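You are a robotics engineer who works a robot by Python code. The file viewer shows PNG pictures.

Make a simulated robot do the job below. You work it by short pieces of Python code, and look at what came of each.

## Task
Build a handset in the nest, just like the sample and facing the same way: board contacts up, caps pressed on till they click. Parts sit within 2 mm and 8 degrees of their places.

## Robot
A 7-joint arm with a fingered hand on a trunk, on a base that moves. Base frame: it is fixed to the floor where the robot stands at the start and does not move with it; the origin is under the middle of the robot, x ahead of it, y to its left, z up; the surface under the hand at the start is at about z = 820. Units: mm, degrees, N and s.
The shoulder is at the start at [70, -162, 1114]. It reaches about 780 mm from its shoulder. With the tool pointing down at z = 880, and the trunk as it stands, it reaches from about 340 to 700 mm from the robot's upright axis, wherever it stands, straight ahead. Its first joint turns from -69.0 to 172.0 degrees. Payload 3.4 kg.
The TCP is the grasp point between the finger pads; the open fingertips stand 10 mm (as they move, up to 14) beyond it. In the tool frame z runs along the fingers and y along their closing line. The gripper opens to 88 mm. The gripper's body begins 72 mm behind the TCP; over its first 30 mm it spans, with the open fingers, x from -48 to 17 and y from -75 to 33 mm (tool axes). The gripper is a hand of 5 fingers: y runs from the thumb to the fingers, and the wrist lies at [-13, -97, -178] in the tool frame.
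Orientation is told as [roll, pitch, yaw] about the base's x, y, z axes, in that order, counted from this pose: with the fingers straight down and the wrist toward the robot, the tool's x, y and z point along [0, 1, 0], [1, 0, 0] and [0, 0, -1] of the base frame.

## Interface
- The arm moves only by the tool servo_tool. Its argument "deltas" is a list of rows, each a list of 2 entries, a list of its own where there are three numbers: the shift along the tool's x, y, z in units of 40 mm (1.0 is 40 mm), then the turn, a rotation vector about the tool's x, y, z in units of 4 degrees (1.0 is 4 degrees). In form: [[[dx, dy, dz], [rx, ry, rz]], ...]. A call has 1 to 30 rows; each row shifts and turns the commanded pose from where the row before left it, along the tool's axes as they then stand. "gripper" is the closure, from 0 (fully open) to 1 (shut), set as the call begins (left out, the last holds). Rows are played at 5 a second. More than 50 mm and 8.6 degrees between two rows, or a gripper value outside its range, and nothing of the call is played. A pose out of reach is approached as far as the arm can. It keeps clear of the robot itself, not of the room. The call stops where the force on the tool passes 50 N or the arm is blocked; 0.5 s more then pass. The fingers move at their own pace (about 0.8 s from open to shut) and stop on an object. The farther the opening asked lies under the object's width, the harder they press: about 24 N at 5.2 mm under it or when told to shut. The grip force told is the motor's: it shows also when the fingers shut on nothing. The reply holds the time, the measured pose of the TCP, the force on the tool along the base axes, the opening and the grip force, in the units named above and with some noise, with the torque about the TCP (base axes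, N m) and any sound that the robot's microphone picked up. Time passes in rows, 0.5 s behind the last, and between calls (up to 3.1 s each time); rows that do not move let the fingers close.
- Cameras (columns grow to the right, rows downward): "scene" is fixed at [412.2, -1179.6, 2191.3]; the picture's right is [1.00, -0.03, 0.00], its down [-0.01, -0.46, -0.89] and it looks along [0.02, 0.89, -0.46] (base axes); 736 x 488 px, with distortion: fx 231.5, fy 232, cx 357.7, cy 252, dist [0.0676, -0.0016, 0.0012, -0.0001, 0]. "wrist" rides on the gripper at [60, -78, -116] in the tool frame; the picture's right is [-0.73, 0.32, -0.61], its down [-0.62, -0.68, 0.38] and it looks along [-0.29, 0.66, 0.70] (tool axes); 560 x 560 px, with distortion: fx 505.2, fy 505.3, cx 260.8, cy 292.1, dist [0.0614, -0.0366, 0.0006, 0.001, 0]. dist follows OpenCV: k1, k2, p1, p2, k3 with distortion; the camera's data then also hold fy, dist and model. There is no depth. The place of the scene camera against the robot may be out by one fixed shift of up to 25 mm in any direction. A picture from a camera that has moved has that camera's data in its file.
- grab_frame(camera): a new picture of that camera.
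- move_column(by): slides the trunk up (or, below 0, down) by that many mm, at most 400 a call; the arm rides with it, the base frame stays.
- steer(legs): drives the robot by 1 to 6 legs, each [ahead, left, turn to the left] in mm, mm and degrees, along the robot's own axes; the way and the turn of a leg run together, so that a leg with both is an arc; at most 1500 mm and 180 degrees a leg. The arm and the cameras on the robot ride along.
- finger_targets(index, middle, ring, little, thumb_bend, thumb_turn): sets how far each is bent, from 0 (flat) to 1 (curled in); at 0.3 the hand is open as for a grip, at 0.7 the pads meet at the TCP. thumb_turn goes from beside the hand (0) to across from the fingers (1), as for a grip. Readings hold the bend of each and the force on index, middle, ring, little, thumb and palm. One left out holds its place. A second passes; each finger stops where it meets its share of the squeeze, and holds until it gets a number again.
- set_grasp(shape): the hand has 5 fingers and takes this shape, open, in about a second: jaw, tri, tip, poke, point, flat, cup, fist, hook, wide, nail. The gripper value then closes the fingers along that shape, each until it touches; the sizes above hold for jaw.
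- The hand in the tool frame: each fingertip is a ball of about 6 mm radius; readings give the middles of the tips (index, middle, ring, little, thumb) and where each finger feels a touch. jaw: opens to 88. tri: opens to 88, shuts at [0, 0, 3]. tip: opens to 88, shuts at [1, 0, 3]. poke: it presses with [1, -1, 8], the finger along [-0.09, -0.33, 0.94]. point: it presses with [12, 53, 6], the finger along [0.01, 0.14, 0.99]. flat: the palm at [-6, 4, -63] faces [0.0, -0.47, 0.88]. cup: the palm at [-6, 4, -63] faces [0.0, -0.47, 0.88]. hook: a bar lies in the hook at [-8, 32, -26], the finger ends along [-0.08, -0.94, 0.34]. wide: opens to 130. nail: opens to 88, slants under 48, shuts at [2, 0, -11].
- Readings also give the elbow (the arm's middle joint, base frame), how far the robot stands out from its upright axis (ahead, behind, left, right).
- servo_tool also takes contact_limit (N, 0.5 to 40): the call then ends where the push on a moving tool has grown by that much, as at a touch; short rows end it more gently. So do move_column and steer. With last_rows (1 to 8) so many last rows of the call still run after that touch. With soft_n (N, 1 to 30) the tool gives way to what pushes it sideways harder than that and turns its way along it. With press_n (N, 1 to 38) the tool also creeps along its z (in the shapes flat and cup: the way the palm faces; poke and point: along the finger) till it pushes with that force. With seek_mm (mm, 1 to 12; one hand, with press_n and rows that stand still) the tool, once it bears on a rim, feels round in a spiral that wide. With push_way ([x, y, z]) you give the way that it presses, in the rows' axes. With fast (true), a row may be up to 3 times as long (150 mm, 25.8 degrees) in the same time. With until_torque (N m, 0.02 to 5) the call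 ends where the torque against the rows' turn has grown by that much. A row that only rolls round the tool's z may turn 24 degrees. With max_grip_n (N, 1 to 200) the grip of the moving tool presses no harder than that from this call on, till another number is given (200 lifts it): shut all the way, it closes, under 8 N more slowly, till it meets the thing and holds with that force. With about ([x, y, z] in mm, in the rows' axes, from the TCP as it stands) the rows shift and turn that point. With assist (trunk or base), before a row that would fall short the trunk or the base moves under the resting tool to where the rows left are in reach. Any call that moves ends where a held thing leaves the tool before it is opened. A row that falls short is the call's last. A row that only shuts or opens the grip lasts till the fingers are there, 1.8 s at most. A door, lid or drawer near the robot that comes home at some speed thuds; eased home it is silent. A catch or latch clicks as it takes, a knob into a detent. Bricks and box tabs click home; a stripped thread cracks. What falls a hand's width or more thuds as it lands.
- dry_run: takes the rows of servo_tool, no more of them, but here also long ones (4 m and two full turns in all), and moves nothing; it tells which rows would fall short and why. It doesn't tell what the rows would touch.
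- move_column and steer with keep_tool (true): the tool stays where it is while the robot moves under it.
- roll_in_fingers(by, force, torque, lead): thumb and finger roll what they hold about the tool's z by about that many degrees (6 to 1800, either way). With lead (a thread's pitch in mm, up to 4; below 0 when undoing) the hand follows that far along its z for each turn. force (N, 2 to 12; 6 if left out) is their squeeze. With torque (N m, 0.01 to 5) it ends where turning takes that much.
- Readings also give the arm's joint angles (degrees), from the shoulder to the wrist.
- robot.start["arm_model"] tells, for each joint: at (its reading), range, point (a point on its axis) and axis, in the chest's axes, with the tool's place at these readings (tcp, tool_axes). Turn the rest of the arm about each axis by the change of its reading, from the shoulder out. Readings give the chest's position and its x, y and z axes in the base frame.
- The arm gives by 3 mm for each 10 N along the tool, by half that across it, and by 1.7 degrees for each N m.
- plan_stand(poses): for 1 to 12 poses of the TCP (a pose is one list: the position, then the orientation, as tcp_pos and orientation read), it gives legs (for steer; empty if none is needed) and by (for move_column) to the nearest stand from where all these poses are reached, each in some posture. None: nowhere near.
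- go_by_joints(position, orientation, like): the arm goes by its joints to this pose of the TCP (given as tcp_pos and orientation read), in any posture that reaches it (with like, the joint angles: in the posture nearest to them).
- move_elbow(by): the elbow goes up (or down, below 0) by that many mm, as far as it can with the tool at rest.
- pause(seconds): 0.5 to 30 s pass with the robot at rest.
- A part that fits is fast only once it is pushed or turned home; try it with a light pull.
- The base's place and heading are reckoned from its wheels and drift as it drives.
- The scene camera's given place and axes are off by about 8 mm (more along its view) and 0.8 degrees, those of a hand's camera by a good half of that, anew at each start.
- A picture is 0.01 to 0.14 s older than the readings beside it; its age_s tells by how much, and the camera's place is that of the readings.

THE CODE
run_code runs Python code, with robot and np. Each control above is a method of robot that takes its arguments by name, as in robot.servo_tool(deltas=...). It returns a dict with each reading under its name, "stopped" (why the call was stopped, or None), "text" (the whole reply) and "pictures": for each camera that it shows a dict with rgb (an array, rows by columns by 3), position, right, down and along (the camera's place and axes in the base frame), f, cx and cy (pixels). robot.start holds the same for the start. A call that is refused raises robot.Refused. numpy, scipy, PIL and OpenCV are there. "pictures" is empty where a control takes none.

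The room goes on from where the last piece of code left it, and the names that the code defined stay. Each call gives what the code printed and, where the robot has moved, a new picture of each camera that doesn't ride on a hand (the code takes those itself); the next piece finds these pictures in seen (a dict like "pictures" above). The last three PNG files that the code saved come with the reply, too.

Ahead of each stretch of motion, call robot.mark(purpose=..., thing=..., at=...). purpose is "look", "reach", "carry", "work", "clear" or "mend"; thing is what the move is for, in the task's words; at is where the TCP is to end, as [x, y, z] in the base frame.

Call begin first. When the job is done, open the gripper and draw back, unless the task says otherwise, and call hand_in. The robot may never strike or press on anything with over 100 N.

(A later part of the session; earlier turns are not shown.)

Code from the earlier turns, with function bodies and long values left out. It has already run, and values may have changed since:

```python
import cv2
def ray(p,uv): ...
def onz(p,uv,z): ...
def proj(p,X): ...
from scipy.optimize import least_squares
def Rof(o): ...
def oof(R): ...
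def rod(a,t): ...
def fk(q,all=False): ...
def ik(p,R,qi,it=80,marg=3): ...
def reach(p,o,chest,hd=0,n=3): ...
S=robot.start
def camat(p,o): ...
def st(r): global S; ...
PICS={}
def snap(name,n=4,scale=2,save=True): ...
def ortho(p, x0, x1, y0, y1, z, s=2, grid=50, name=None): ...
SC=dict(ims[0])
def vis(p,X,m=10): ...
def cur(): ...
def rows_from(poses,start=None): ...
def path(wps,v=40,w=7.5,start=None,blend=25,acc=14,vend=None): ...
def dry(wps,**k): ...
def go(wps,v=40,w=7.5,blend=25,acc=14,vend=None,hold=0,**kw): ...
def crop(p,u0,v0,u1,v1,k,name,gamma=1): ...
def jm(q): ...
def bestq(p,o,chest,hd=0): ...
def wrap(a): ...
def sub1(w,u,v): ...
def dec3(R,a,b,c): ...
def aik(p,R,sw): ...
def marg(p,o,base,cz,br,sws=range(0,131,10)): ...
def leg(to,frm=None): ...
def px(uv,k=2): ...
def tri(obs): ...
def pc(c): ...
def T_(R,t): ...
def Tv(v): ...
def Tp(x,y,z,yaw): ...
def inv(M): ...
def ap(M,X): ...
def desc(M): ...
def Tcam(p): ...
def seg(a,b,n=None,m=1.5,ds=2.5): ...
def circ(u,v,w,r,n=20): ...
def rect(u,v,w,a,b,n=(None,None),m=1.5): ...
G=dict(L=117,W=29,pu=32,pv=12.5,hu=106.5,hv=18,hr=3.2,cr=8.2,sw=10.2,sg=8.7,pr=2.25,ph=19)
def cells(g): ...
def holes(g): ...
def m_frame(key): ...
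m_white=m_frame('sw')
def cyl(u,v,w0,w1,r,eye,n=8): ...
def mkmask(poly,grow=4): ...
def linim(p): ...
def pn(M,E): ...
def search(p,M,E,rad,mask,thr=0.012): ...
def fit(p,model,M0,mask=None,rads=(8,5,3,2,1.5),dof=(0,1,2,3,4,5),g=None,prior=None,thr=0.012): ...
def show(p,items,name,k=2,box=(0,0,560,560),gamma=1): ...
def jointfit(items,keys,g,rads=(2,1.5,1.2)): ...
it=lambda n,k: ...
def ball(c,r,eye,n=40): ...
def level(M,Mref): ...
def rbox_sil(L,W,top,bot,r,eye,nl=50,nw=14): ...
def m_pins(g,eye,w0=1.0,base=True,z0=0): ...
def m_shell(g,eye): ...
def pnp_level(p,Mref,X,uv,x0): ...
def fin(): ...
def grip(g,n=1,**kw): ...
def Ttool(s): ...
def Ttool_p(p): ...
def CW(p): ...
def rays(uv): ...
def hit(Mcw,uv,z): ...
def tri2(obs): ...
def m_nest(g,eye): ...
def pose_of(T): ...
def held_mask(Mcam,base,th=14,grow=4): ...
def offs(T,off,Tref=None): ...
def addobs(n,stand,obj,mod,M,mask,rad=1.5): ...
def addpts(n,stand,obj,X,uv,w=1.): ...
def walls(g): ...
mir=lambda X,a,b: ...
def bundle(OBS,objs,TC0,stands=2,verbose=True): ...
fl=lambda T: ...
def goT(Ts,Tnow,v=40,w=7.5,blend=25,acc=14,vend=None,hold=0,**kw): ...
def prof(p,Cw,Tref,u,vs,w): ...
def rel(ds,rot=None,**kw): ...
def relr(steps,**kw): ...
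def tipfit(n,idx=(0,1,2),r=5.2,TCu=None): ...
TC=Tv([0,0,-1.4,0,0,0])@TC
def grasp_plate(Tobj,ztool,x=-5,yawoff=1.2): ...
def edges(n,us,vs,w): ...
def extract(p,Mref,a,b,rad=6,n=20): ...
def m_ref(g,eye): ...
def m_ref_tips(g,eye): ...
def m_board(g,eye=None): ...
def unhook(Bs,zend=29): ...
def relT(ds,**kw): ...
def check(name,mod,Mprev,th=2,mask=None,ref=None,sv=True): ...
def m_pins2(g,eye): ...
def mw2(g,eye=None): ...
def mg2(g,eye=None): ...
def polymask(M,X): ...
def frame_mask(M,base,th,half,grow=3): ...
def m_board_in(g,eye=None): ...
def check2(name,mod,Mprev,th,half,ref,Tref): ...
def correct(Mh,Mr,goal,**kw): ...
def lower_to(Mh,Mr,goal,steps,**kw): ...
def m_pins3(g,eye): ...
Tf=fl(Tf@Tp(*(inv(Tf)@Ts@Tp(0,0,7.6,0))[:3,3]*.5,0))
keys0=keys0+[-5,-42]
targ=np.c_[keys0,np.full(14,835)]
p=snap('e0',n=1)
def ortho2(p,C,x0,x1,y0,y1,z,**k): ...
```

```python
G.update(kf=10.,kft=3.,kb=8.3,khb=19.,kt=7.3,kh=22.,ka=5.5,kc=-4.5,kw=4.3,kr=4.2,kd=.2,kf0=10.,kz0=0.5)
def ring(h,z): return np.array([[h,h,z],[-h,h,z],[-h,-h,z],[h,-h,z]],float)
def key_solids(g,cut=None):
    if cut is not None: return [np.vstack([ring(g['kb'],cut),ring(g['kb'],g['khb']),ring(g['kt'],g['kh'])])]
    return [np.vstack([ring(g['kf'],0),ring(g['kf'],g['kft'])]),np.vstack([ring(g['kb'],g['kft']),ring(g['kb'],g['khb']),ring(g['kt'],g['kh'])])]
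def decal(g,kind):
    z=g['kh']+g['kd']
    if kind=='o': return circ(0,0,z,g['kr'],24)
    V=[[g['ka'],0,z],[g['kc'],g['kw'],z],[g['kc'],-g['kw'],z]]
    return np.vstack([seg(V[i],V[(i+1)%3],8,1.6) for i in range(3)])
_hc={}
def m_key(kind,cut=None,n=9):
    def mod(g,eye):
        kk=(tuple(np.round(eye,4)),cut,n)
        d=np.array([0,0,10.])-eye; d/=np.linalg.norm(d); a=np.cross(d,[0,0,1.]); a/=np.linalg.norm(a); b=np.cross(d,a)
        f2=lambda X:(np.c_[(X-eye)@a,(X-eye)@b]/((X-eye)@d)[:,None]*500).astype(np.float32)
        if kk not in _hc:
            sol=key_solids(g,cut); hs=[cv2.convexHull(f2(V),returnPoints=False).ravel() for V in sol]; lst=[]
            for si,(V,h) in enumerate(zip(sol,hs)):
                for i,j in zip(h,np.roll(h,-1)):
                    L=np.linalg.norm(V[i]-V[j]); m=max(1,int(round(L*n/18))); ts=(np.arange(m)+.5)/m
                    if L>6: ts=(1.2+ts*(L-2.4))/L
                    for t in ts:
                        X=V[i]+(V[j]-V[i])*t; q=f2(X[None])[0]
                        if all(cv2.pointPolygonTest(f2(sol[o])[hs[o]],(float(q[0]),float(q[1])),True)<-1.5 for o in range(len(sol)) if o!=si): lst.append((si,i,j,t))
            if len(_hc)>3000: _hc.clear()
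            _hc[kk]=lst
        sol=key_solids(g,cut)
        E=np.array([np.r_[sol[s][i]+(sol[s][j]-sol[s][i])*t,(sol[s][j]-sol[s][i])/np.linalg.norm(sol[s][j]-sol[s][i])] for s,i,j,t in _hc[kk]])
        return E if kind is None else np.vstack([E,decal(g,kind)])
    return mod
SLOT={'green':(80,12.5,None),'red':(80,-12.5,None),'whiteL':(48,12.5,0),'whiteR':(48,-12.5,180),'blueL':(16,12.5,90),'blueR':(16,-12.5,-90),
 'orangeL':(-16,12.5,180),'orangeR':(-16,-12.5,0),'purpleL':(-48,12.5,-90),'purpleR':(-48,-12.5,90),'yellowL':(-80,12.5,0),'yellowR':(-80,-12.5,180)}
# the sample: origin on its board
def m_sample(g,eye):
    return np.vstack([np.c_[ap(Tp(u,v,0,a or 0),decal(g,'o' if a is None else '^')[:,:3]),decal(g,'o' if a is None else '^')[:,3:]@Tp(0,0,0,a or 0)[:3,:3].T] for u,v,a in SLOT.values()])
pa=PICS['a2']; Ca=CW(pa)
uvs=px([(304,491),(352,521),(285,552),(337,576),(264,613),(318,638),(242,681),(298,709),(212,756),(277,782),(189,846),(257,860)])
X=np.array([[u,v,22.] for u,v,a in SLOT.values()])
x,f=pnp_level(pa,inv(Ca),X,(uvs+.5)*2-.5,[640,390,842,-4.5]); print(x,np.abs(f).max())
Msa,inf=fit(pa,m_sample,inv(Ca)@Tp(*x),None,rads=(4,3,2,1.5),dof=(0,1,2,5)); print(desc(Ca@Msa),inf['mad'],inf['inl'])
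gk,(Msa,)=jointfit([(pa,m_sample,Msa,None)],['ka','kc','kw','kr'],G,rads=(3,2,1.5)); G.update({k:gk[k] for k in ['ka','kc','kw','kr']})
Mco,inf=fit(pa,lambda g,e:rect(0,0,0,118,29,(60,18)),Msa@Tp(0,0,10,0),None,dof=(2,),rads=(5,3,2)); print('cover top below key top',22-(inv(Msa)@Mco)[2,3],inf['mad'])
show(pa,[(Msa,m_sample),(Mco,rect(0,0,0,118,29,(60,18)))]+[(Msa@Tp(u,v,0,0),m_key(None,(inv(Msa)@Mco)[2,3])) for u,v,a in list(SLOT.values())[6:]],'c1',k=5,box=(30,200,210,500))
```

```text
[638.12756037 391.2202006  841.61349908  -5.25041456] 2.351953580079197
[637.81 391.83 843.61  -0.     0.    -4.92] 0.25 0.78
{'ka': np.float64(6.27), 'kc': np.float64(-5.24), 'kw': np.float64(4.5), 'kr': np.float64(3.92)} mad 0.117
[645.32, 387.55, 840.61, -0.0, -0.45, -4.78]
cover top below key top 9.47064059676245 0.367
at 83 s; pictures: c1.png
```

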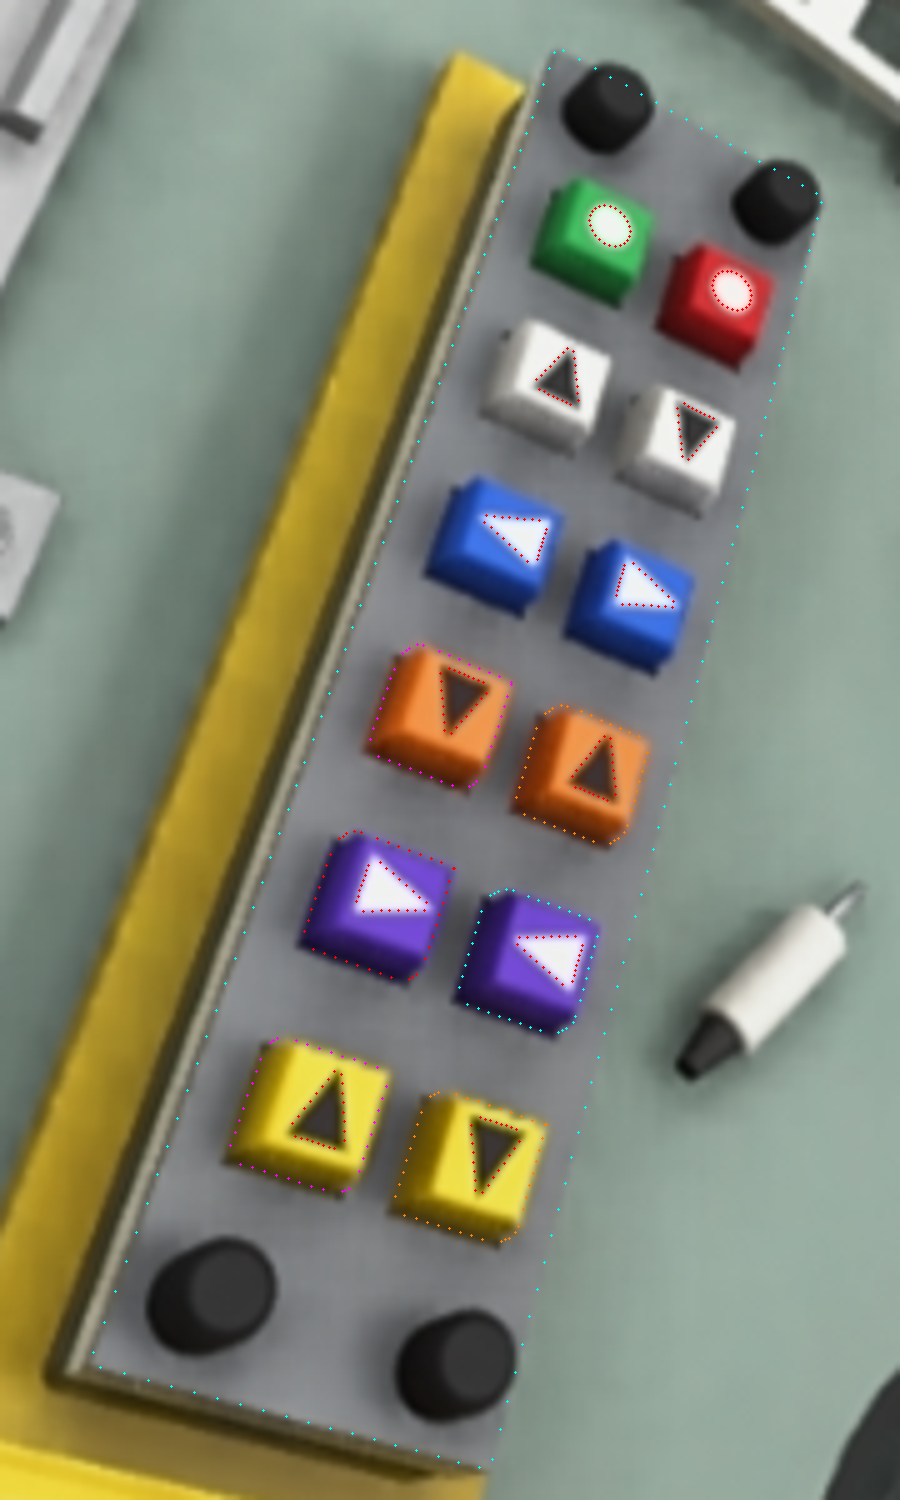

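```python
G.update(kh=20.,khb=17.,kt=7.2,kb=8.4)
from scipy.ndimage import gaussian_filter
def gradim(p,s=1.3):
    k='g%.1f'%s
    if k not in p:
        im=linim(p); p[k]=np.stack([np.stack([gaussian_filter(im[...,c],s,order=o) for c in range(3)],-1) for o in ((0,1),(1,0))],-1)
    return p[k]
def escore(p,M,E,mask,s=1.3):
    uv,n,t=pn(M,E); ij=np.clip(uv.round().astype(int),0,559); ok=(uv>1).all(1)&(uv<558).all(1)
    if mask is not None: ok&=~mask[ij[:,1],ij[:,0]]
    g=gradim(p,s)[ij[:,1],ij[:,0]]; v=np.sqrt(np.linalg.norm((g*n[:,None,:]).sum(2),axis=1))
    return v[ok].sum()/max(ok.sum(),15)
hpt=[[160,560],[160,535],[190,505],[193,485],[215,465],[272,435],[280,412],[297,405],[300,375],[307,350],[327,300],[285,290],[279,270],[300,243],[340,220],[400,185],[430,172],[480,175],[560,205],[560,560],[490,500],[470,440],[360,488],[330,505],[270,545],[235,560]]
MASK_TIP=mkmask(hpt,3)
def findkey(p,C,uv,kind,mask,z=822.):
    c=hit(C,[uv],z+G['kh'])[0]; best=[]
    for a in range(0,360 if kind=='^' else 90,6):
        R=Tp(0,0,0,a); cc=c-R[:3,:3]@[-1.4 if kind=='^' else 0,0,0]
        for dx in (-1,0,1):
          for dy in (-1,0,1):
            M=inv(C)@Tp(cc[0]+dx,cc[1]+dy,z,a)
            if dx==-1 and dy==-1: E=m_key(kind)(G,inv(M)[:3,3])
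            best.append((escore(p,M,E,mask),a,M))
    best.sort(key=lambda b:-b[0]); M=best[0][2]
    alt=max([b[0] for b in best if abs(wrap(b[1]-best[0][1]))>30])
    M,inf=fit(p,m_key(kind),M,mask,dof=(0,1,5),rads=(3,2,1.5))
    return M,inf,round(alt/best[0][0],2)
p=PICS['e0']; C=CW(p)
KUV={'white1':(334,502),'purple1':(434,541),'orange1':(505,612),'blue1':(611,698),'yellow1':(552,735),'yellow2':(480,800),'green':(368,665),'purple2':(257,625),'orange2':(316,734),'red':(223,848),'blue2':(350,876)}
KIND=lambda n:'o' if n in('green','red') else '^'
KM={}
for n,uv in KUV.items():
    M,inf,alt=findkey(p,C,px(uv),KIND(n),MASK_TIP); KM[n]=M; print(n,desc(C@M),inf['mad'],inf['inl'],alt)
show(p,[(M,m_key(KIND(n))) for n,M in KM.items()],'c1',k=5,box=(70,230,320,470))
```

```text
white1 [ 544.34 -267.07  822.     -0.      0.    113.32] 0.196 0.8 0.88
purple1 [ 589.06 -252.51  822.      0.      0.   -121.39] 0.17 0.79 0.83
orange1 [ 631.88 -259.93  822.     -0.      0.    133.83] 0.139 0.78 0.92
blue1 [ 700.27 -262.46  822.      0.      0.     20.98] 0.261 0.79 0.89
yellow1 [ 675.99 -298.85  822.      0.      0.     24.6 ] 0.207 0.85 0.83
yellow2 [ 653.42 -345.27  822.      0.      0.    -40.97] 0.175 0.81 0.85
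green [ 587.32 -322.05  822.      0.      0.      6.05] 0.221 0.88 0.95
purple2 [ 542.52 -333.68  822.      0.      0.   -177.55] 0.224 0.85 0.78
orange2 [ 581.79 -357.98  822.      0.      0.    -30.37] 0.117 0.76 0.83
red [ 569.76 -409.25  822.      0.      0.     62.99] 0.149 0.82 0.86
blue2 [ 613.85 -396.95  822.      0.      0.    -75.42] 0.205 0.78 0.81
at 83 s; pictures: c1.png
```

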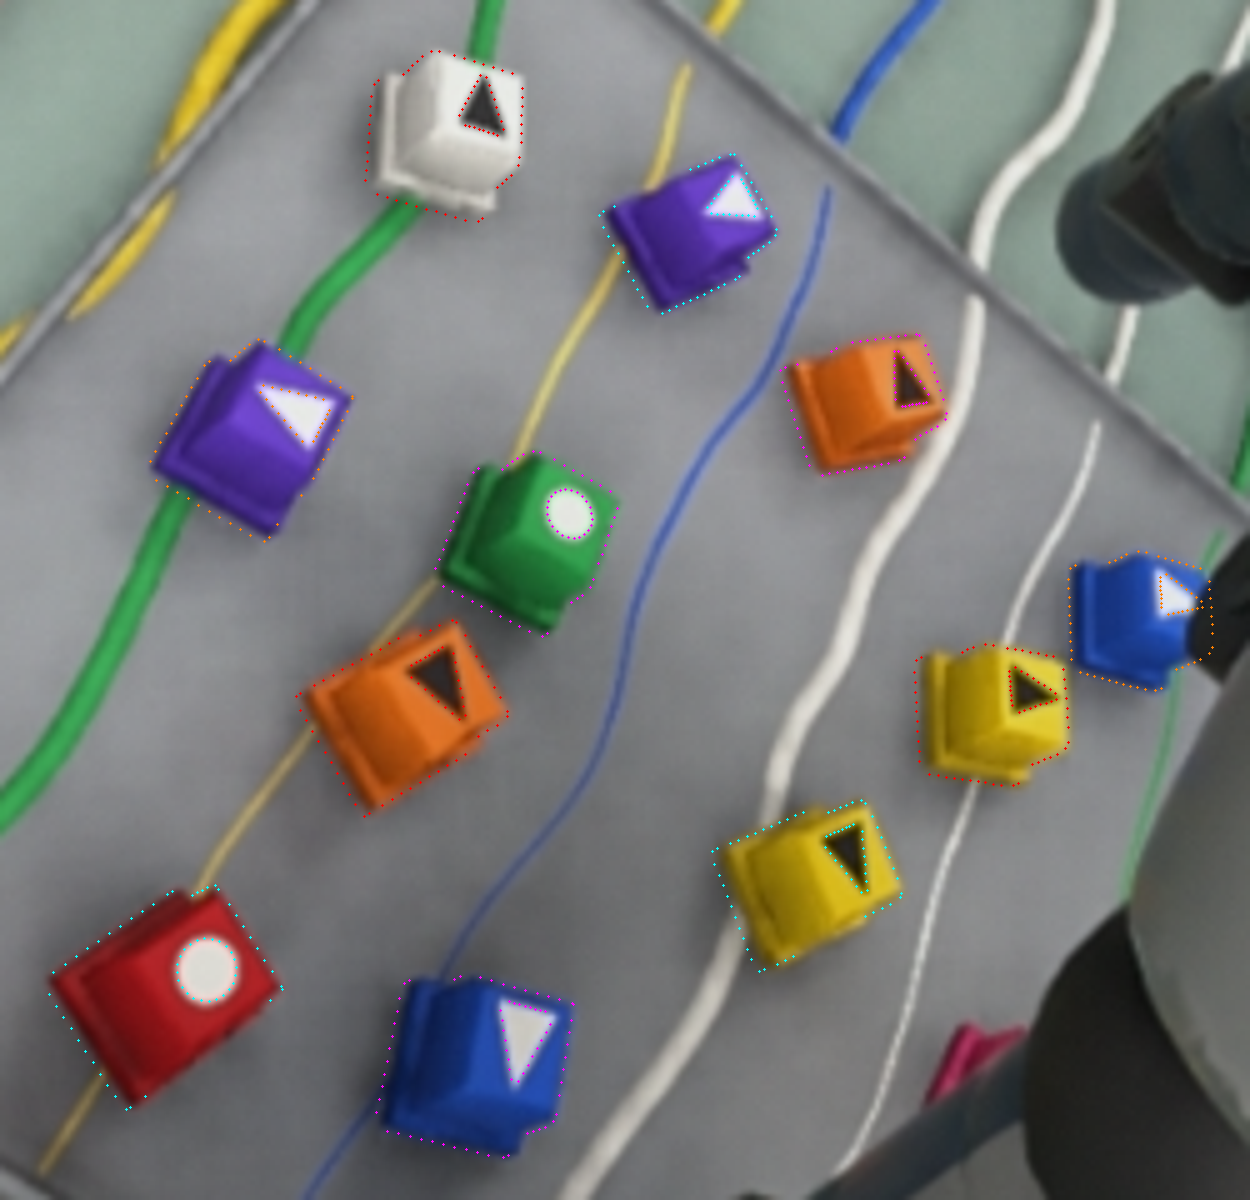

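```python
G.update(kf0=9.2,kz0=1.0,kf=9.9)
def key_solids(g,cut=None):
    if cut is not None: return [np.vstack([ring(g['kb'],cut),ring(g['kb'],g['khb']),ring(g['kt'],g['kh'])])]
    return [np.vstack([ring(g['kf0'],0),ring(g['kf'],g['kz0']),ring(g['kf'],g['kft'])]),np.vstack([ring(g['kb'],g['kft']),ring(g['kb'],g['khb']),ring(g['kt'],g['kh'])])]
def keyshape(items,keys,g,rads=(2.5,1.5,1.2),dof=(0,1,5),prior=.15):
    g=dict(g); Ms=[it[2].copy() for it in items]; dof=list(dof); nd=len(dof); g0=dict(g); zt=0
    for rad in rads:
        _hc.clear(); obs=[]
        for (p,mod,_,mask),M in zip(items,Ms):
            eye=inv(M)[:3,3]; E=mod(g,eye); ok,q,n=search(p,M,E,rad,mask); obs.append((ok,q[ok],n[ok],eye))
        def vv(x,j):
            v=np.zeros(6); v[dof]=x[len(keys)+1+nd*j:][:nd]; v[2]+=x[len(keys)]; return v
        def f(x):
            gg=dict(g); gg.update({k:g[k]+x[i] for i,k in enumerate(keys)}); r=[np.array([gg[k]-g0[k] for k in keys])*prior]
            for j,((p,mod,_,mask),M,(ok,q,n,eye)) in enumerate(zip(items,Ms,obs)):
                E=mod(gg,eye)[ok]; r.append(((pc(ap(M@Tv(vv(x,j)),E[:,:3]))-q)*n).sum(1))
            return np.concatenate(r)
        o=least_squares(f,np.zeros(len(keys)+1+nd*len(items)),loss='cauchy',f_scale=.3,max_nfev=15); x=o.x
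        g.update({k:g[k]+x[i] for i,k in enumerate(keys)}); Ms=[M@Tv(vv(x,j)) for j,M in enumerate(Ms)]; zt+=x[len(keys)]
    _hc.clear(); print({k:round(float(g[k]),2) for k in keys},'dz',round(zt,2),'mad',np.median(np.abs(o.fun)).round(3))
    return g,Ms
names=[n for n in KM if n not in('white1','blue1')]
SHP=['kf','kf0','kz0','kft','kb','khb','kt','kh']
gk,Mk=keyshape([(p,m_key(KIND(n)),KM[n],MASK_TIP) for n in names],SHP,G)
for n,M in zip(names,Mk): print(n,desc(C@M))
Gs=dict(G); G.update({k:gk[k] for k in SHP})
show(p,[(M,m_key(KIND(n))) for n,M in zip(names,Mk)],'c1',k=8,box=(70,290,220,470))
```

```text
{'kf': 9.94, 'kf0': 9.92, 'kz0': 1.52, 'kft': 3.91, 'kb': 7.96, 'khb': 15.78, 'kt': 6.92, 'kh': 18.47} dz 4.44 mad 0.099
purple1 [ 588.16 -255.    826.44    0.      0.   -121.46]
orange1 [ 630.65 -262.48  826.44   -0.      0.    133.23]
yellow1 [ 674.16 -301.1   826.44    0.      0.     21.66]
yellow2 [ 651.9  -346.87  826.44    0.      0.    -40.4 ]
green [ 586.26 -323.99  826.44    0.      0.      6.13]
purple2 [ 541.9  -335.39  826.44   -0.      0.   -177.38]
orange2 [ 580.88 -359.53  826.44    0.      0.    -30.45]
red [ 568.98 -410.26  826.44    0.      0.     63.09]
blue2 [ 612.66 -398.13  826.44    0.      0.    -75.67]
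at 83 s; pictures: c1.png
```

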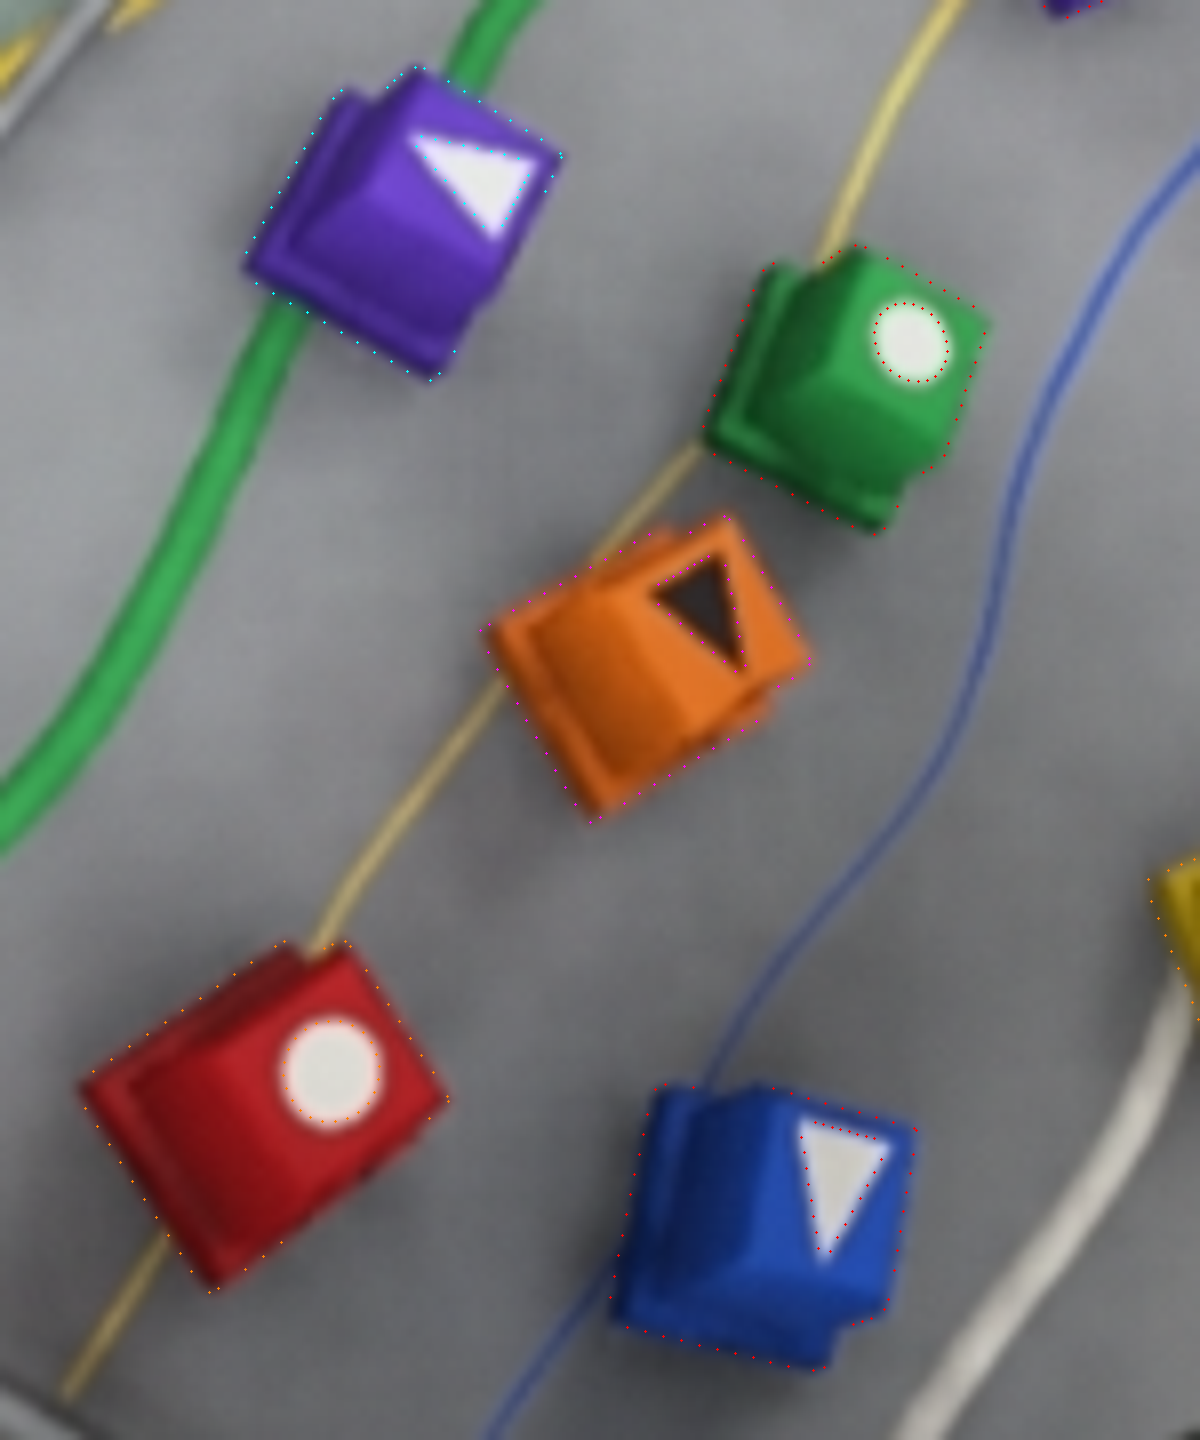

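```python
G.update(kf0=8.5,kz0=1.5,kf=10.,kft=5.3,kb=8.,khb=17.3,kt=7.,kh=20.); _hc.clear()
KW={}
for n in KM:
    M,inf=fit(p,m_key(KIND(n)),KM[n]@Tp(0,0,0,0),MASK_TIP,dof=(0,1,5),rads=(2,1.5)); T=C@M
    c=hit(C,pc(ap(M,[[0,0,20.]])),824+20)[0]; M,inf=fit(p,m_key(KIND(n)),inv(C)@Tp(c[0],c[1],824,desc(T)[5]),MASK_TIP,dof=(0,1,5),rads=(2,1.5)); KW[n]=fl(C@M); print(n,desc(KW[n]),inf['mad'],inf['inl'])
def height(pic,bot,top):
    b=onz(pic,[bot],820)[0]; zs=np.arange(820,1300,2.); e=np.linalg.norm(proj(pic,np.c_[np.full(len(zs),b[0]),np.full(len(zs),b[1]),zs])-top,axis=1); return b.round(),zs[e.argmin()],e.min().round(1)
print('mould',height(SC,(430,458),(432.5,439)),'box',height(SC,(413.5,373),(415.5,355)))
print('box (wrist)',height(PICS['start'],(210,312),(290,250)))
def xlim(y): return 425+0.08*(y-60)-8-261
def rate(pt,yaws,hd,cz=1300):
    out=[]
    for dy in range(-250,401,50):
        by=pt[1]+dy; base=[xlim(by)-35,by,hd]
        out.append(min(marg([pt[0],pt[1],z],[0,0,y],base,cz,-1,range(20,111,15))[0] for y in yaws for z in (pt[2],pt[2]+70)))
    return ''.join('%4d'%m if m>0 else '   .' for m in out)
print(' '*28,''.join('%4d'%d for d in range(-250,401,50)))
for hd in (28,10):
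  for pt,ys in (([731,520,862],[-4.5]),([651,527,862],[-4.5]),([571,533,862],[-4.5]),([651,527,862],[85.5]),([570,-410,841],[63]),([613,-398,841],[14.5]),([582,-359,841],[-30]),([588,-255,841],[-31]),([652,-347,841],[139]),([582,-359,841],[150]),([631,-262,841],[133])):
    print('%3d %-18s %5d'%(hd,pt,ys[0]),rate(pt,ys,hd))
```

```text
white1 [ 543.91 -268.58  824.      0.      0.    114.79] 0.12 0.84
purple1 [ 588.43 -254.24  824.      0.      0.   -121.45] 0.09 0.93
orange1 [ 631.07 -261.7   824.      0.      0.    133.37] 0.095 0.99
blue1 [ 698.06 -264.81  824.      0.      0.     19.29] 0.097 1.0
yellow1 [ 674.7  -300.44  824.      0.      0.     21.72] 0.109 0.9
yellow2 [ 652.36 -346.36  824.      0.      0.    -40.39] 0.11 0.8
green [ 586.58 -323.41  824.      0.      0.      6.02] 0.088 1.0
purple2 [ 542.1  -334.83  824.      0.      0.   -177.46] 0.112 1.0
orange2 [ 581.16 -359.03  824.      0.      0.    -30.33] 0.131 0.95
red [ 569.25 -409.94  824.      0.      0.     63.06] 0.071 1.0
blue2 [ 613.02 -397.73  824.      0.      0.    -75.61] 0.111 0.94
mould (array([ 764., -617.,  820.]), np.float64(970.0), np.float64(1.7)) box (array([ 792., -205.,  820.]), np.float64(980.0), np.float64(0.6))
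box (wrist) (array([ 788., -243.,  820.]), np.float64(968.0), np.float64(7.7))
                             -250-200-150-100 -50   0  50 100 150 200 250 300 350 400
 28 [731, 520, 862]       -4    7  18  17  17  17  18  21  25  30  36  29  45  40  41
 28 [651, 527, 862]       -4   11  10   8   6   5   6   8  13  18  20  24  28  27  27
 28 [571, 533, 862]       -4    8   5   4   2   0   .   .   0   5   7  12  18  19  18
 28 [651, 527, 862]       85   35  44  46  49  45  43  42  42  37  28  22  15  12   .
 28 [570, -410, 841]      63   41  42  44  42  38  35  35  36  38  29  24  21  15  16
 28 [613, -398, 841]      14   25  24  24  23  23  25  30  30  31  32  35  36  28  33
 28 [582, -359, 841]     -30    9   8   8   7   6   4   3   2   3   8  16  29  35  30
 28 [588, -255, 841]     -31    9   8   8   7   6   4   3   2   2   7  15  28  34  29
 28 [652, -347, 841]     139    .   .   .   .   .   .   .   .   .   .   .   .   .   .
 28 [582, -359, 841]     150    .   .   .   8  12  13  13  14  12   8   4   1   .   .
 28 [631, -262, 841]     133    .   .   .   .  11  13  12  13   9   4   .   .   .   .
 10 [731, 520, 862]       -4    .   .  18  22  22  23  24  24  25  29  34  40  45  47
 10 [651, 527, 862]       -4    .  13  12  11  11  11  12  15  20  24  28  32  38  37
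 10 [571, 533, 862]       -4    4   6   8   6   4   3   1   2   8  11  14  18  25  32
 10 [651, 527, 862]       85    .  23  35  41  43  45  43  39  35  30  26  24  15   .
 10 [570, -410, 841]      63   14  27  37  41  41  44  44  43  45  46  41  35  28  19
 10 [613, -398, 841]      14    .  16  24  23  23  25  28  32  36  40  43  48  55  45
 10 [582, -359, 841]     -30    .   .   9   9   8   7   6   5   5   9  14  21  29  36
 10 [588, -255, 841]     -31    .   .   9   8   7   6   6   5   4   8  13  20  28  36
 10 [652, -347, 841]     139    .   .   .   .   .   .   .   .   .   .   .   .   .   .
 10 [582, -359, 841]     150    .   .   .   .   .   .   5   6   5   4   .   .   .   .
 10 [631, -262, 841]     133    .   .   .   .   .   .   .   .   .   .   .   .   .   .
at 83 s; pictures: none, as the robot has not moved
```

```python
ZG=17.5; XG=0.5; YG=0.
def key_grasp(Tk,yaw):
    "upright tool pose at a key, with the yaw nearest to the one asked that is square to the key"
    a=desc(Tk)[5]; y=a+90*np.round((yaw-a)/90); R=Rof([0,0,y])
    return T_(R,Tk[:3,3]+[0,0,ZG]-R@[XG,YG,0])
Tg_=key_grasp(KW['red'],63); print(pose_of(Tg_))
pv,ov=pose_of(Tp(0,0,32,0)@Tg_)
wps=[(pv+[0,0,45],ov),(pv,ov)]
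print(dry(wps))
robot.mark(purpose='reach',thing='red key',at=pose_of(Tg_)[0].tolist())
go(wps,vend=6,gripper=0.68); fin()
p=snap('k0',n=1)
ft=np.array(S['fingertips'])
show(p,[(inv(CW(p))@KW[n],m_key(KIND(n))) for n in KW]+[(inv(TC),np.vstack([ball(c,5.6,TC[:3,3]) for c in ft[[0,4]]]))],'k0')
```

```text
(array([ 569.69925617, -410.16447539,  841.5       ]), array([ 0.  ,  0.  , 63.06]))
(7, 'every row is in reach\nfingertips at the last pose, as now bent (base frame): [[591.0, -366.0, 872.0], [576.0, -415.0, 911.0], [586.0, -424.0, 921.0], [595.0, -428.0, 926.0], [547.0, -454.0, 873.0]]')
{'time': 85.9, 'stopped': None, 'tcp_pos': [569.1, -409.2, 874.4], 'orientation': [0.1, 0.0, 63.3], 'force': [0.3, -0.7, -0.8], 'opening': 28.2, 'gripper_force': 0.0, 'robot x, y, heading': [88.2, -255.3, 28.0], 'joint angles': [52.5, 82.8, -103.7, 96.9, 136.5, -9.3, -72.2]}
tips [[-0.1, 20.4, 2.2], [-7.7, -2.9, -40.1], [-20.7, -5.8, -46.7], [-30.8, -6.3, -52.2], [-0.2, -21.0, 1.7]] ff [0.1, 0.0, 0.0, 0.1, 0.1, 0.1] tq [-0.02, 0.01, -0.01]
at 86 s; pictures: scene, k0.png
```

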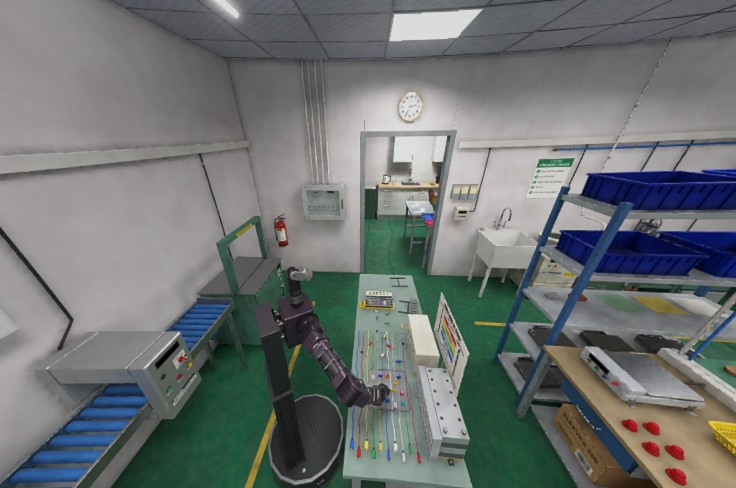

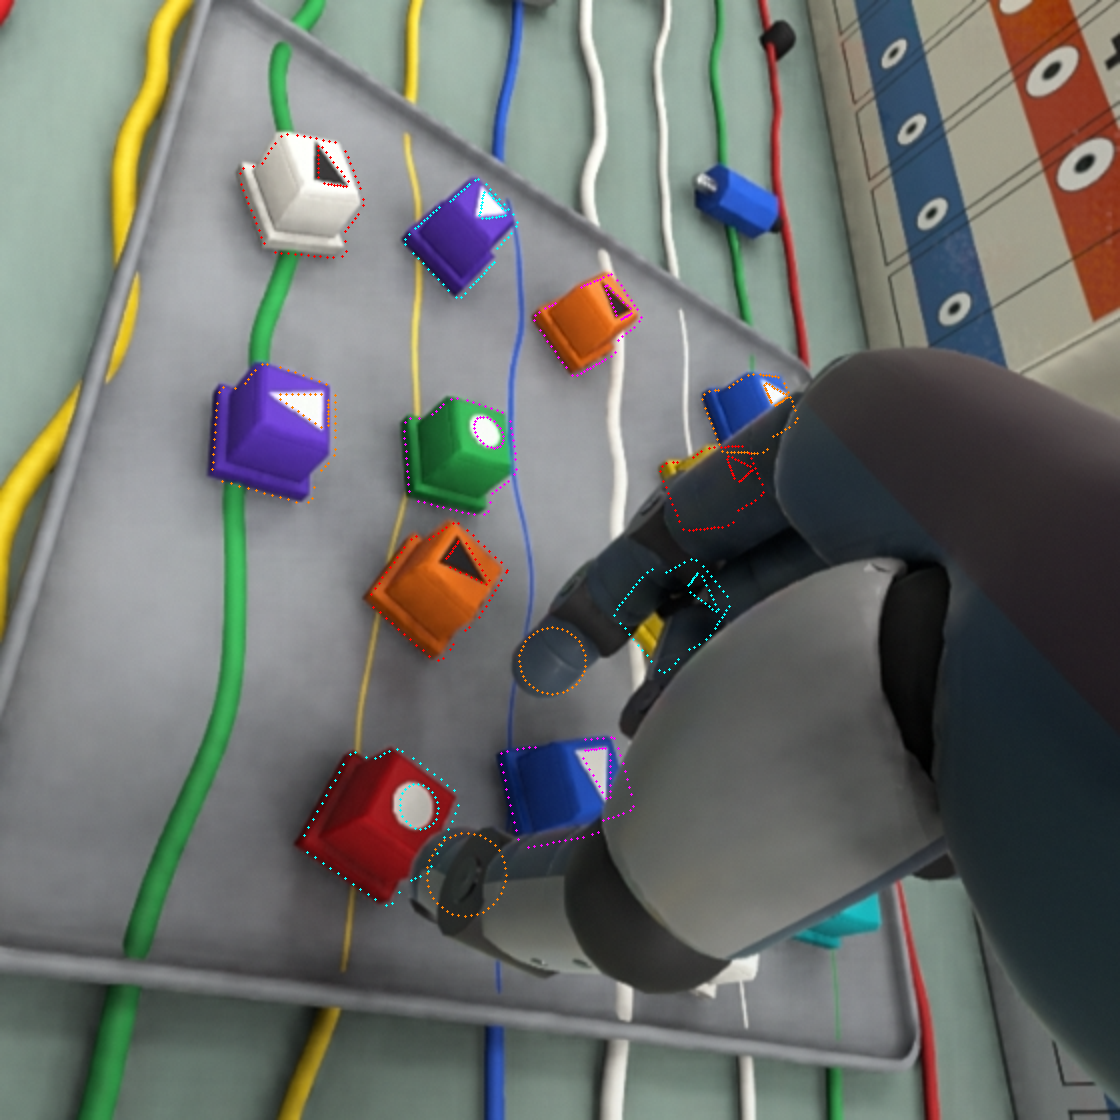

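```python
hpk=[[203,455],[205,432],[222,413],[283,412],[300,412],[302,385],[310,365],[308,345],[330,310],[300,328],[290,345],[268,350],[254,335],[258,315],[285,280],[315,252],[400,185],[430,172],[480,175],[560,205],[560,560],[490,500],[470,440],[362,485],[330,500],[265,492],[225,475]]
MASK_28=mkmask(hpk,3)
pk=PICS['k0']; Ck=CW(pk); Ce=CW(PICS['e0'])
nm=['purple1','orange1','green','purple2','orange2','red']
Mk0={}
for n in nm:
    M,inf=fit(pk,m_key(KIND(n)),inv(Ck)@KW[n],MASK_28,dof=(0,1,5),rads=(4,2,1.5)); Mk0[n]=M
    X,e=tri2([(Ck,pc(ap(M,[[0,0,10.]]))[0]),(Ce,pc(ap(inv(Ce)@KW[n],[[0,0,10.]]))[0])]); print(n,desc(Ck@M),inf['mad'],inf['inl'],X-[0,0,10],e)
gk,Mk=keyshape([(pk,m_key(KIND(n)),Mk0[n],MASK_28) for n in nm],['kf0','kft','kb','khb','kt','kh','ka','kc','kw','kr'],G)
```

```text
purple1 [ 587.17 -254.01  824.      0.      0.   -121.65] 0.094 0.94 [ 588.7 -252.3  822.2] [[0.4, 1.0], [-0.1, -0.6]]
orange1 [ 629.74 -261.35  824.      0.      0.    134.22] 0.114 0.95 [ 631.7 -259.6  822.1] [[0.2, 0.9], [-0.0, -0.6]]
green [ 585.28 -323.27  824.      0.      0.      5.48] 0.138 0.95 [ 587.4 -321.1  821. ] [[0.1, 0.7], [0.1, -0.4]]
purple2 [ 540.83 -334.73  824.      0.      0.   -177.6 ] 0.18 1.0 [ 542.6 -332.   819.9] [[0.3, 0.9], [0.0, -0.5]]
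orange2 [ 579.78 -358.89  824.      0.      0.    -30.66] 0.114 0.93 [ 582.3 -356.8  820.1] [[-0.0, 0.5], [0.1, -0.3]]
red [ 568.02 -409.81  824.      0.      0.     63.03] 0.197 0.95 [ 570.2 -408.6  820.2] [[0.1, -0.2], [-0.1, 0.1]]
{'kf0': 8.66, 'kft': 5.39, 'kb': 7.99, 'khb': 17.81, 'kt': 6.8, 'kh': 19.89, 'ka': 6.3, 'kc': -5.26, 'kw': 4.59, 'kr': 3.99} dz -0.38 mad 0.079
at 86 s; pictures: none, as the robot has not moved
```

```python
G.update(kf0=8.6,kft=5.35,khb=17.7,kt=6.85,kw=4.57,kr=3.97); _hc.clear()
ZT=822.7; ZG=16.5
def reseat(C,M,z):
    "slide a fitted key along its line of sight to the given floor height"
    c=hit(C,pc(ap(M,[[0,0,11.]])),z+11)[0]; return Tp(c[0],c[1],z,desc(C@M)[5])
Tk=reseat(Ck,Mk0['red'],ZT); print(desc(Tk))
Tg_=key_grasp(Tk,63)
goT([Tg_],Ttool_p(pk),v=14,acc=8,vend=4); fin()
p=snap('k1',n=1); C=CW(p)
M,inf=fit(p,m_key('o'),inv(C)@Tk,MASK_28,dof=(0,1,2,5),rads=(6,4,2,1.5),prior=[2,2,2,1,1,1]); print('in tool',desc(TC@M),'world',desc(C@M),inf['mad'],inf['inl'],inf['n'])
show(p,[(M,m_key('o'))],'k1',k=5,box=(160,270,360,510))
```

```text
[ 568.78 -409.43  822.7     0.      0.     63.03]
{'time': 87.1, 'stopped': None, 'tcp_pos': [569.7, -409.5, 839.1], 'orientation': [-0.1, -0.3, 62.7], 'force': [0.8, 0.1, 0.5], 'opening': 27.9, 'gripper_force': 0.0, 'robot x, y, heading': [88.2, -255.3, 28.0], 'joint angles': [35.2, 78.0, -88.8, 90.3, 151.2, -8.7, -89.4]}
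tips [[-0.1, 20.4, 2.2], [-7.7, -2.9, -40.1], [-20.7, -5.8, -46.7], [-30.8, -6.3, -52.2], [-0.2, -21.0, 1.7]] ff [0.0, 0.0, 0.0, 0.1, 0.1, 0.1] tq [0.02, 0.0, -0.01]
in tool [   0.23    0.66   15.67 -179.86   -0.16   89.77] world [ 569.29 -409.35  822.55    0.      0.     62.97] 0.12 1.0 59
at 87 s; pictures: scene, k1.png
```

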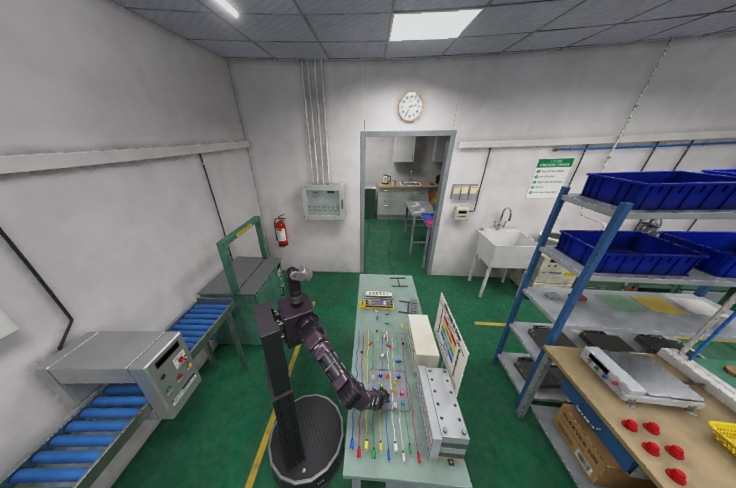

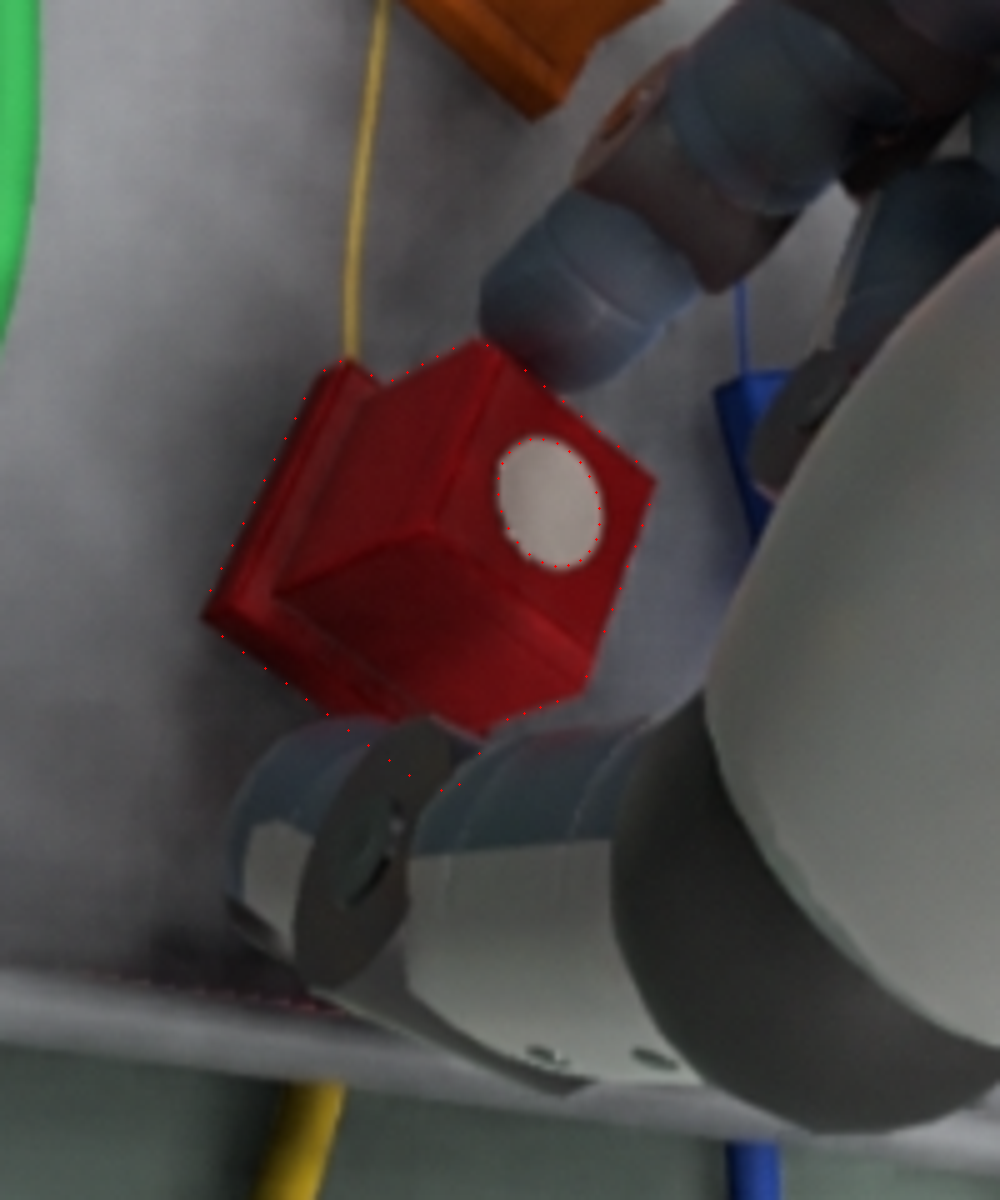

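```python
grip(1.0,max_grip_n=5); print(S.get('touch'))
p=snap('k2',n=1); C=CW(p)
M2,inf=fit(p,m_key('o'),M,MASK_28,rads=(8,6,4,2,1.5),prior=[2,2,2,5,5,5]); print('in tool',desc(TC@M2),'world',desc(C@M2),inf['mad'],inf['inl'],inf['n'])
show(p,[(M2,m_key('o'))],'k2',k=5,box=(160,270,360,510),gamma=.7)
```

```text
{'time': 88.7, 'stopped': None, 'tcp_pos': [569.5, -409.4, 839.4], 'orientation': [-0.1, -0.3, 62.7], 'force': [-0.2, -0.1, 0.5], 'opening': 9.7, 'gripper_force': 5.3, 'robot x, y, heading': [88.2, -255.3, 28.0], 'joint angles': [35.3, 78.1, -88.9, 90.4, 151.1, -8.7, -89.3]}
tips [[1.4, 10.5, 4.7], [-8.6, -3.2, -43.8], [-21.4, -5.8, -50.3], [-30.1, -5.4, -55.5], [0.0, -13.6, 2.7]] ff [5.0, 0.0, 0.0, 0.0, 5.0, 0.0] tq [0.03, -0.01, 0.03]
[[1.8, 7.0, 3.9], None, None, None, [0.0, -9.0, 3.3]]
in tool [   0.21   -1.49   15.87 -179.72   -0.4    88.86] world [ 568.19 -411.16  822.66    0.13    0.24   63.88] 0.108 1.0 57
at 89 s; pictures: scene, k2.png
```

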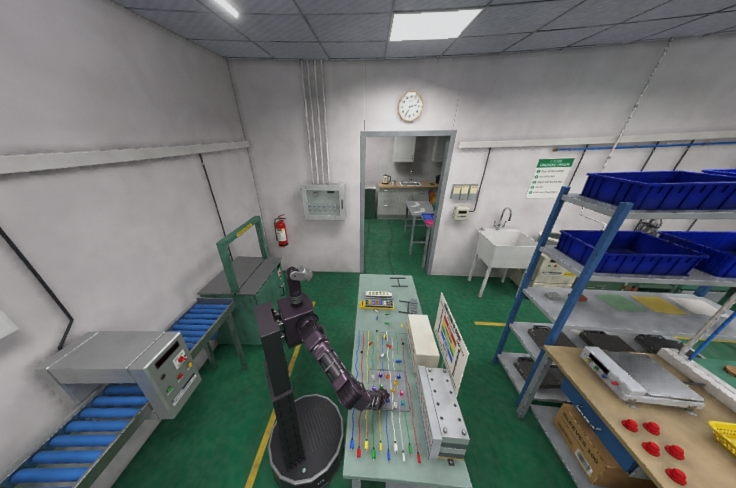

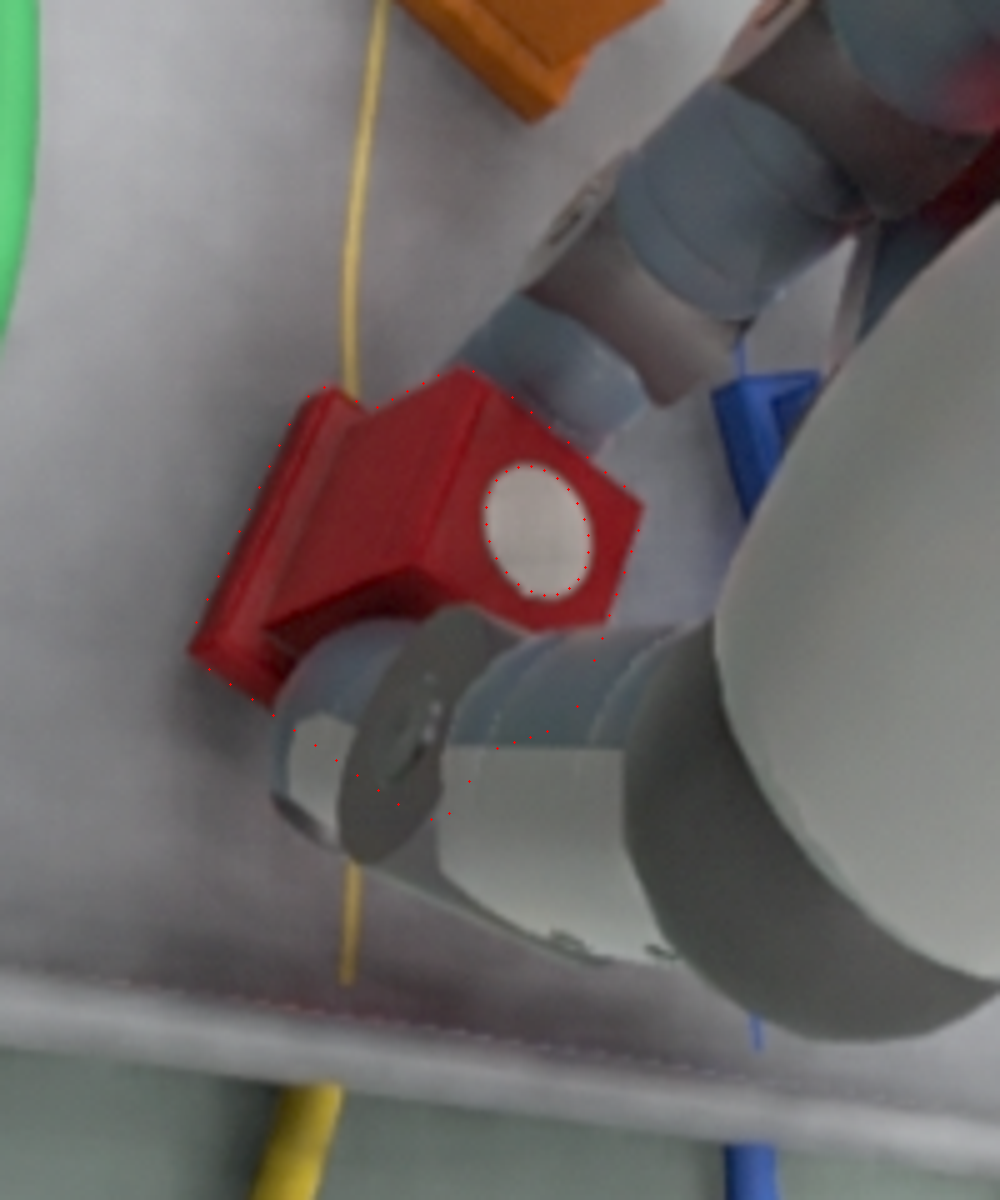

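```python
hph=[[210,425],[214,405],[232,392],[255,389],[268,394],[297,392],[303,375],[312,360],[308,345],[325,315],[298,350],[282,362],[250,340],[262,322],[290,285],[315,255],[400,185],[430,172],[480,175],[560,205],[560,560],[490,500],[470,430],[362,478],[330,482],[265,462],[225,445]]
MASK_16=mkmask(hph,2)
def slotT(name):
    u,v,a=SLOT[name]; return Tf@Tp(u,v,-6,a or 0)
def rel_to(Tworld,base_from,base_to):
    "where the tool must stand now so that it arrives at Tworld when the base has gone to base_to"
    Bf=Tp(base_from[0],base_from[1],0,base_from[2]); Bt=Tp(base_to[0],base_to[1],0,base_to[2]); return Bf@inv(Bt)@Tworld
def place_pose(slot,H,psi):
    "tool pose that seats the key (H: key in tool) with the tool yaw near psi"
    T=slotT(slot); best=None
    for k in range(4):
        if SLOT[slot][2] is not None and k: break
        Tt=T@Tp(0,0,0,90*k)@inv(H); e=abs(wrap(oof(Tt[:3,:3])[2]-psi))
        if best is None or e<best[0]: best=(e,Tt,k)
    assert best[0]<15,best[0]
    return best[1],best[2]
Mkey=M2; H=TC@Mkey
Tpl,kq=place_pose('red',H,85.5); NB=[158,500,28]
Tc=rel_to(Tp(0,0,50,0)@Tpl,S['robot x, y, heading'],NB); print(pose_of(Tpl),pose_of(Tc))
p0,R_=cur(); wps=[(p0+[0,0,55],oof(R_)),pose_of(Tc)]
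print(dry(wps))
robot.mark(purpose='carry',thing='red key',at=pose_of(Tpl)[0].tolist())
go(wps,acc=10); fin()
if S['finger forces'][0]>2:
    st(robot.steer(legs=[leg(NB)])); fin()
    p=snap('k3',n=1)
    show(p,[(Mkey,m_key('o')),(inv(CW(p))@Tf,m_white)],'k3')
```

```text
(array([730.01511075, 509.52529386, 861.01237899]), array([-0.27043673, -0.40928147, 84.344154  ])) (array([ 660.21511075, -245.77470614,  911.01237899]), array([-0.27043673, -0.40928147, 84.344154  ]))
(9, 'every row is in reach\nfingertips at the last pose, as now bent (base frame): [[660.0, -236.0, 905.0], [668.0, -250.0, 953.0], [681.0, -254.0, 960.0], [689.0, -255.0, 966.0], [659.0, -260.0, 906.0]]')
{'time': 91.8, 'stopped': None, 'tcp_pos': [659.6, -248.4, 908.6], 'orientation': [-0.2, -0.2, 84.7], 'force': [-0.8, -1.3, 0.2], 'opening': 9.7, 'gripper_force': 4.9, 'robot x, y, heading': [88.2, -255.3, 28.0], 'joint angles': [61.9, 57.2, -90.8, 75.5, 116.5, -36.6, -60.4]}
tips [[1.4, 10.5, 4.7], [-7.9, -1.6, -47.6], [-20.9, -3.9, -54.2], [-30.7, -5.4, -58.6], [0.0, -13.6, 2.7]] ff [4.9, 0.0, 0.0, 0.0, 4.9, 0.0] tq [-0.03, 0.02, -0.01]
{'time': 96.0, 'stopped': None, 'tcp_pos': [731.4, 523.9, 909.6], 'orientation': [-0.2, -0.2, 85.7], 'force': [-0.1, -0.1, -0.2], 'opening': 8.3, 'gripper_force': 5.3, 'robot x, y, heading': [156.4, 509.1, 28.9], 'joint angles': [61.9, 57.1, -90.7, 75.4, 116.6, -36.8, -60.4]}
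tips [[1.4, 10.5, 4.7], [-7.9, -1.6, -47.6], [-20.9, -3.9, -54.2], [-30.7, -5.4, -58.6], [1.1, -14.4, 2.9]] ff [5.2, 0.1, 0.1, 0.1, 5.2, 0.0] tq [0.03, 0.0, -0.03]
at 96 s; pictures: scene, k3.png
```

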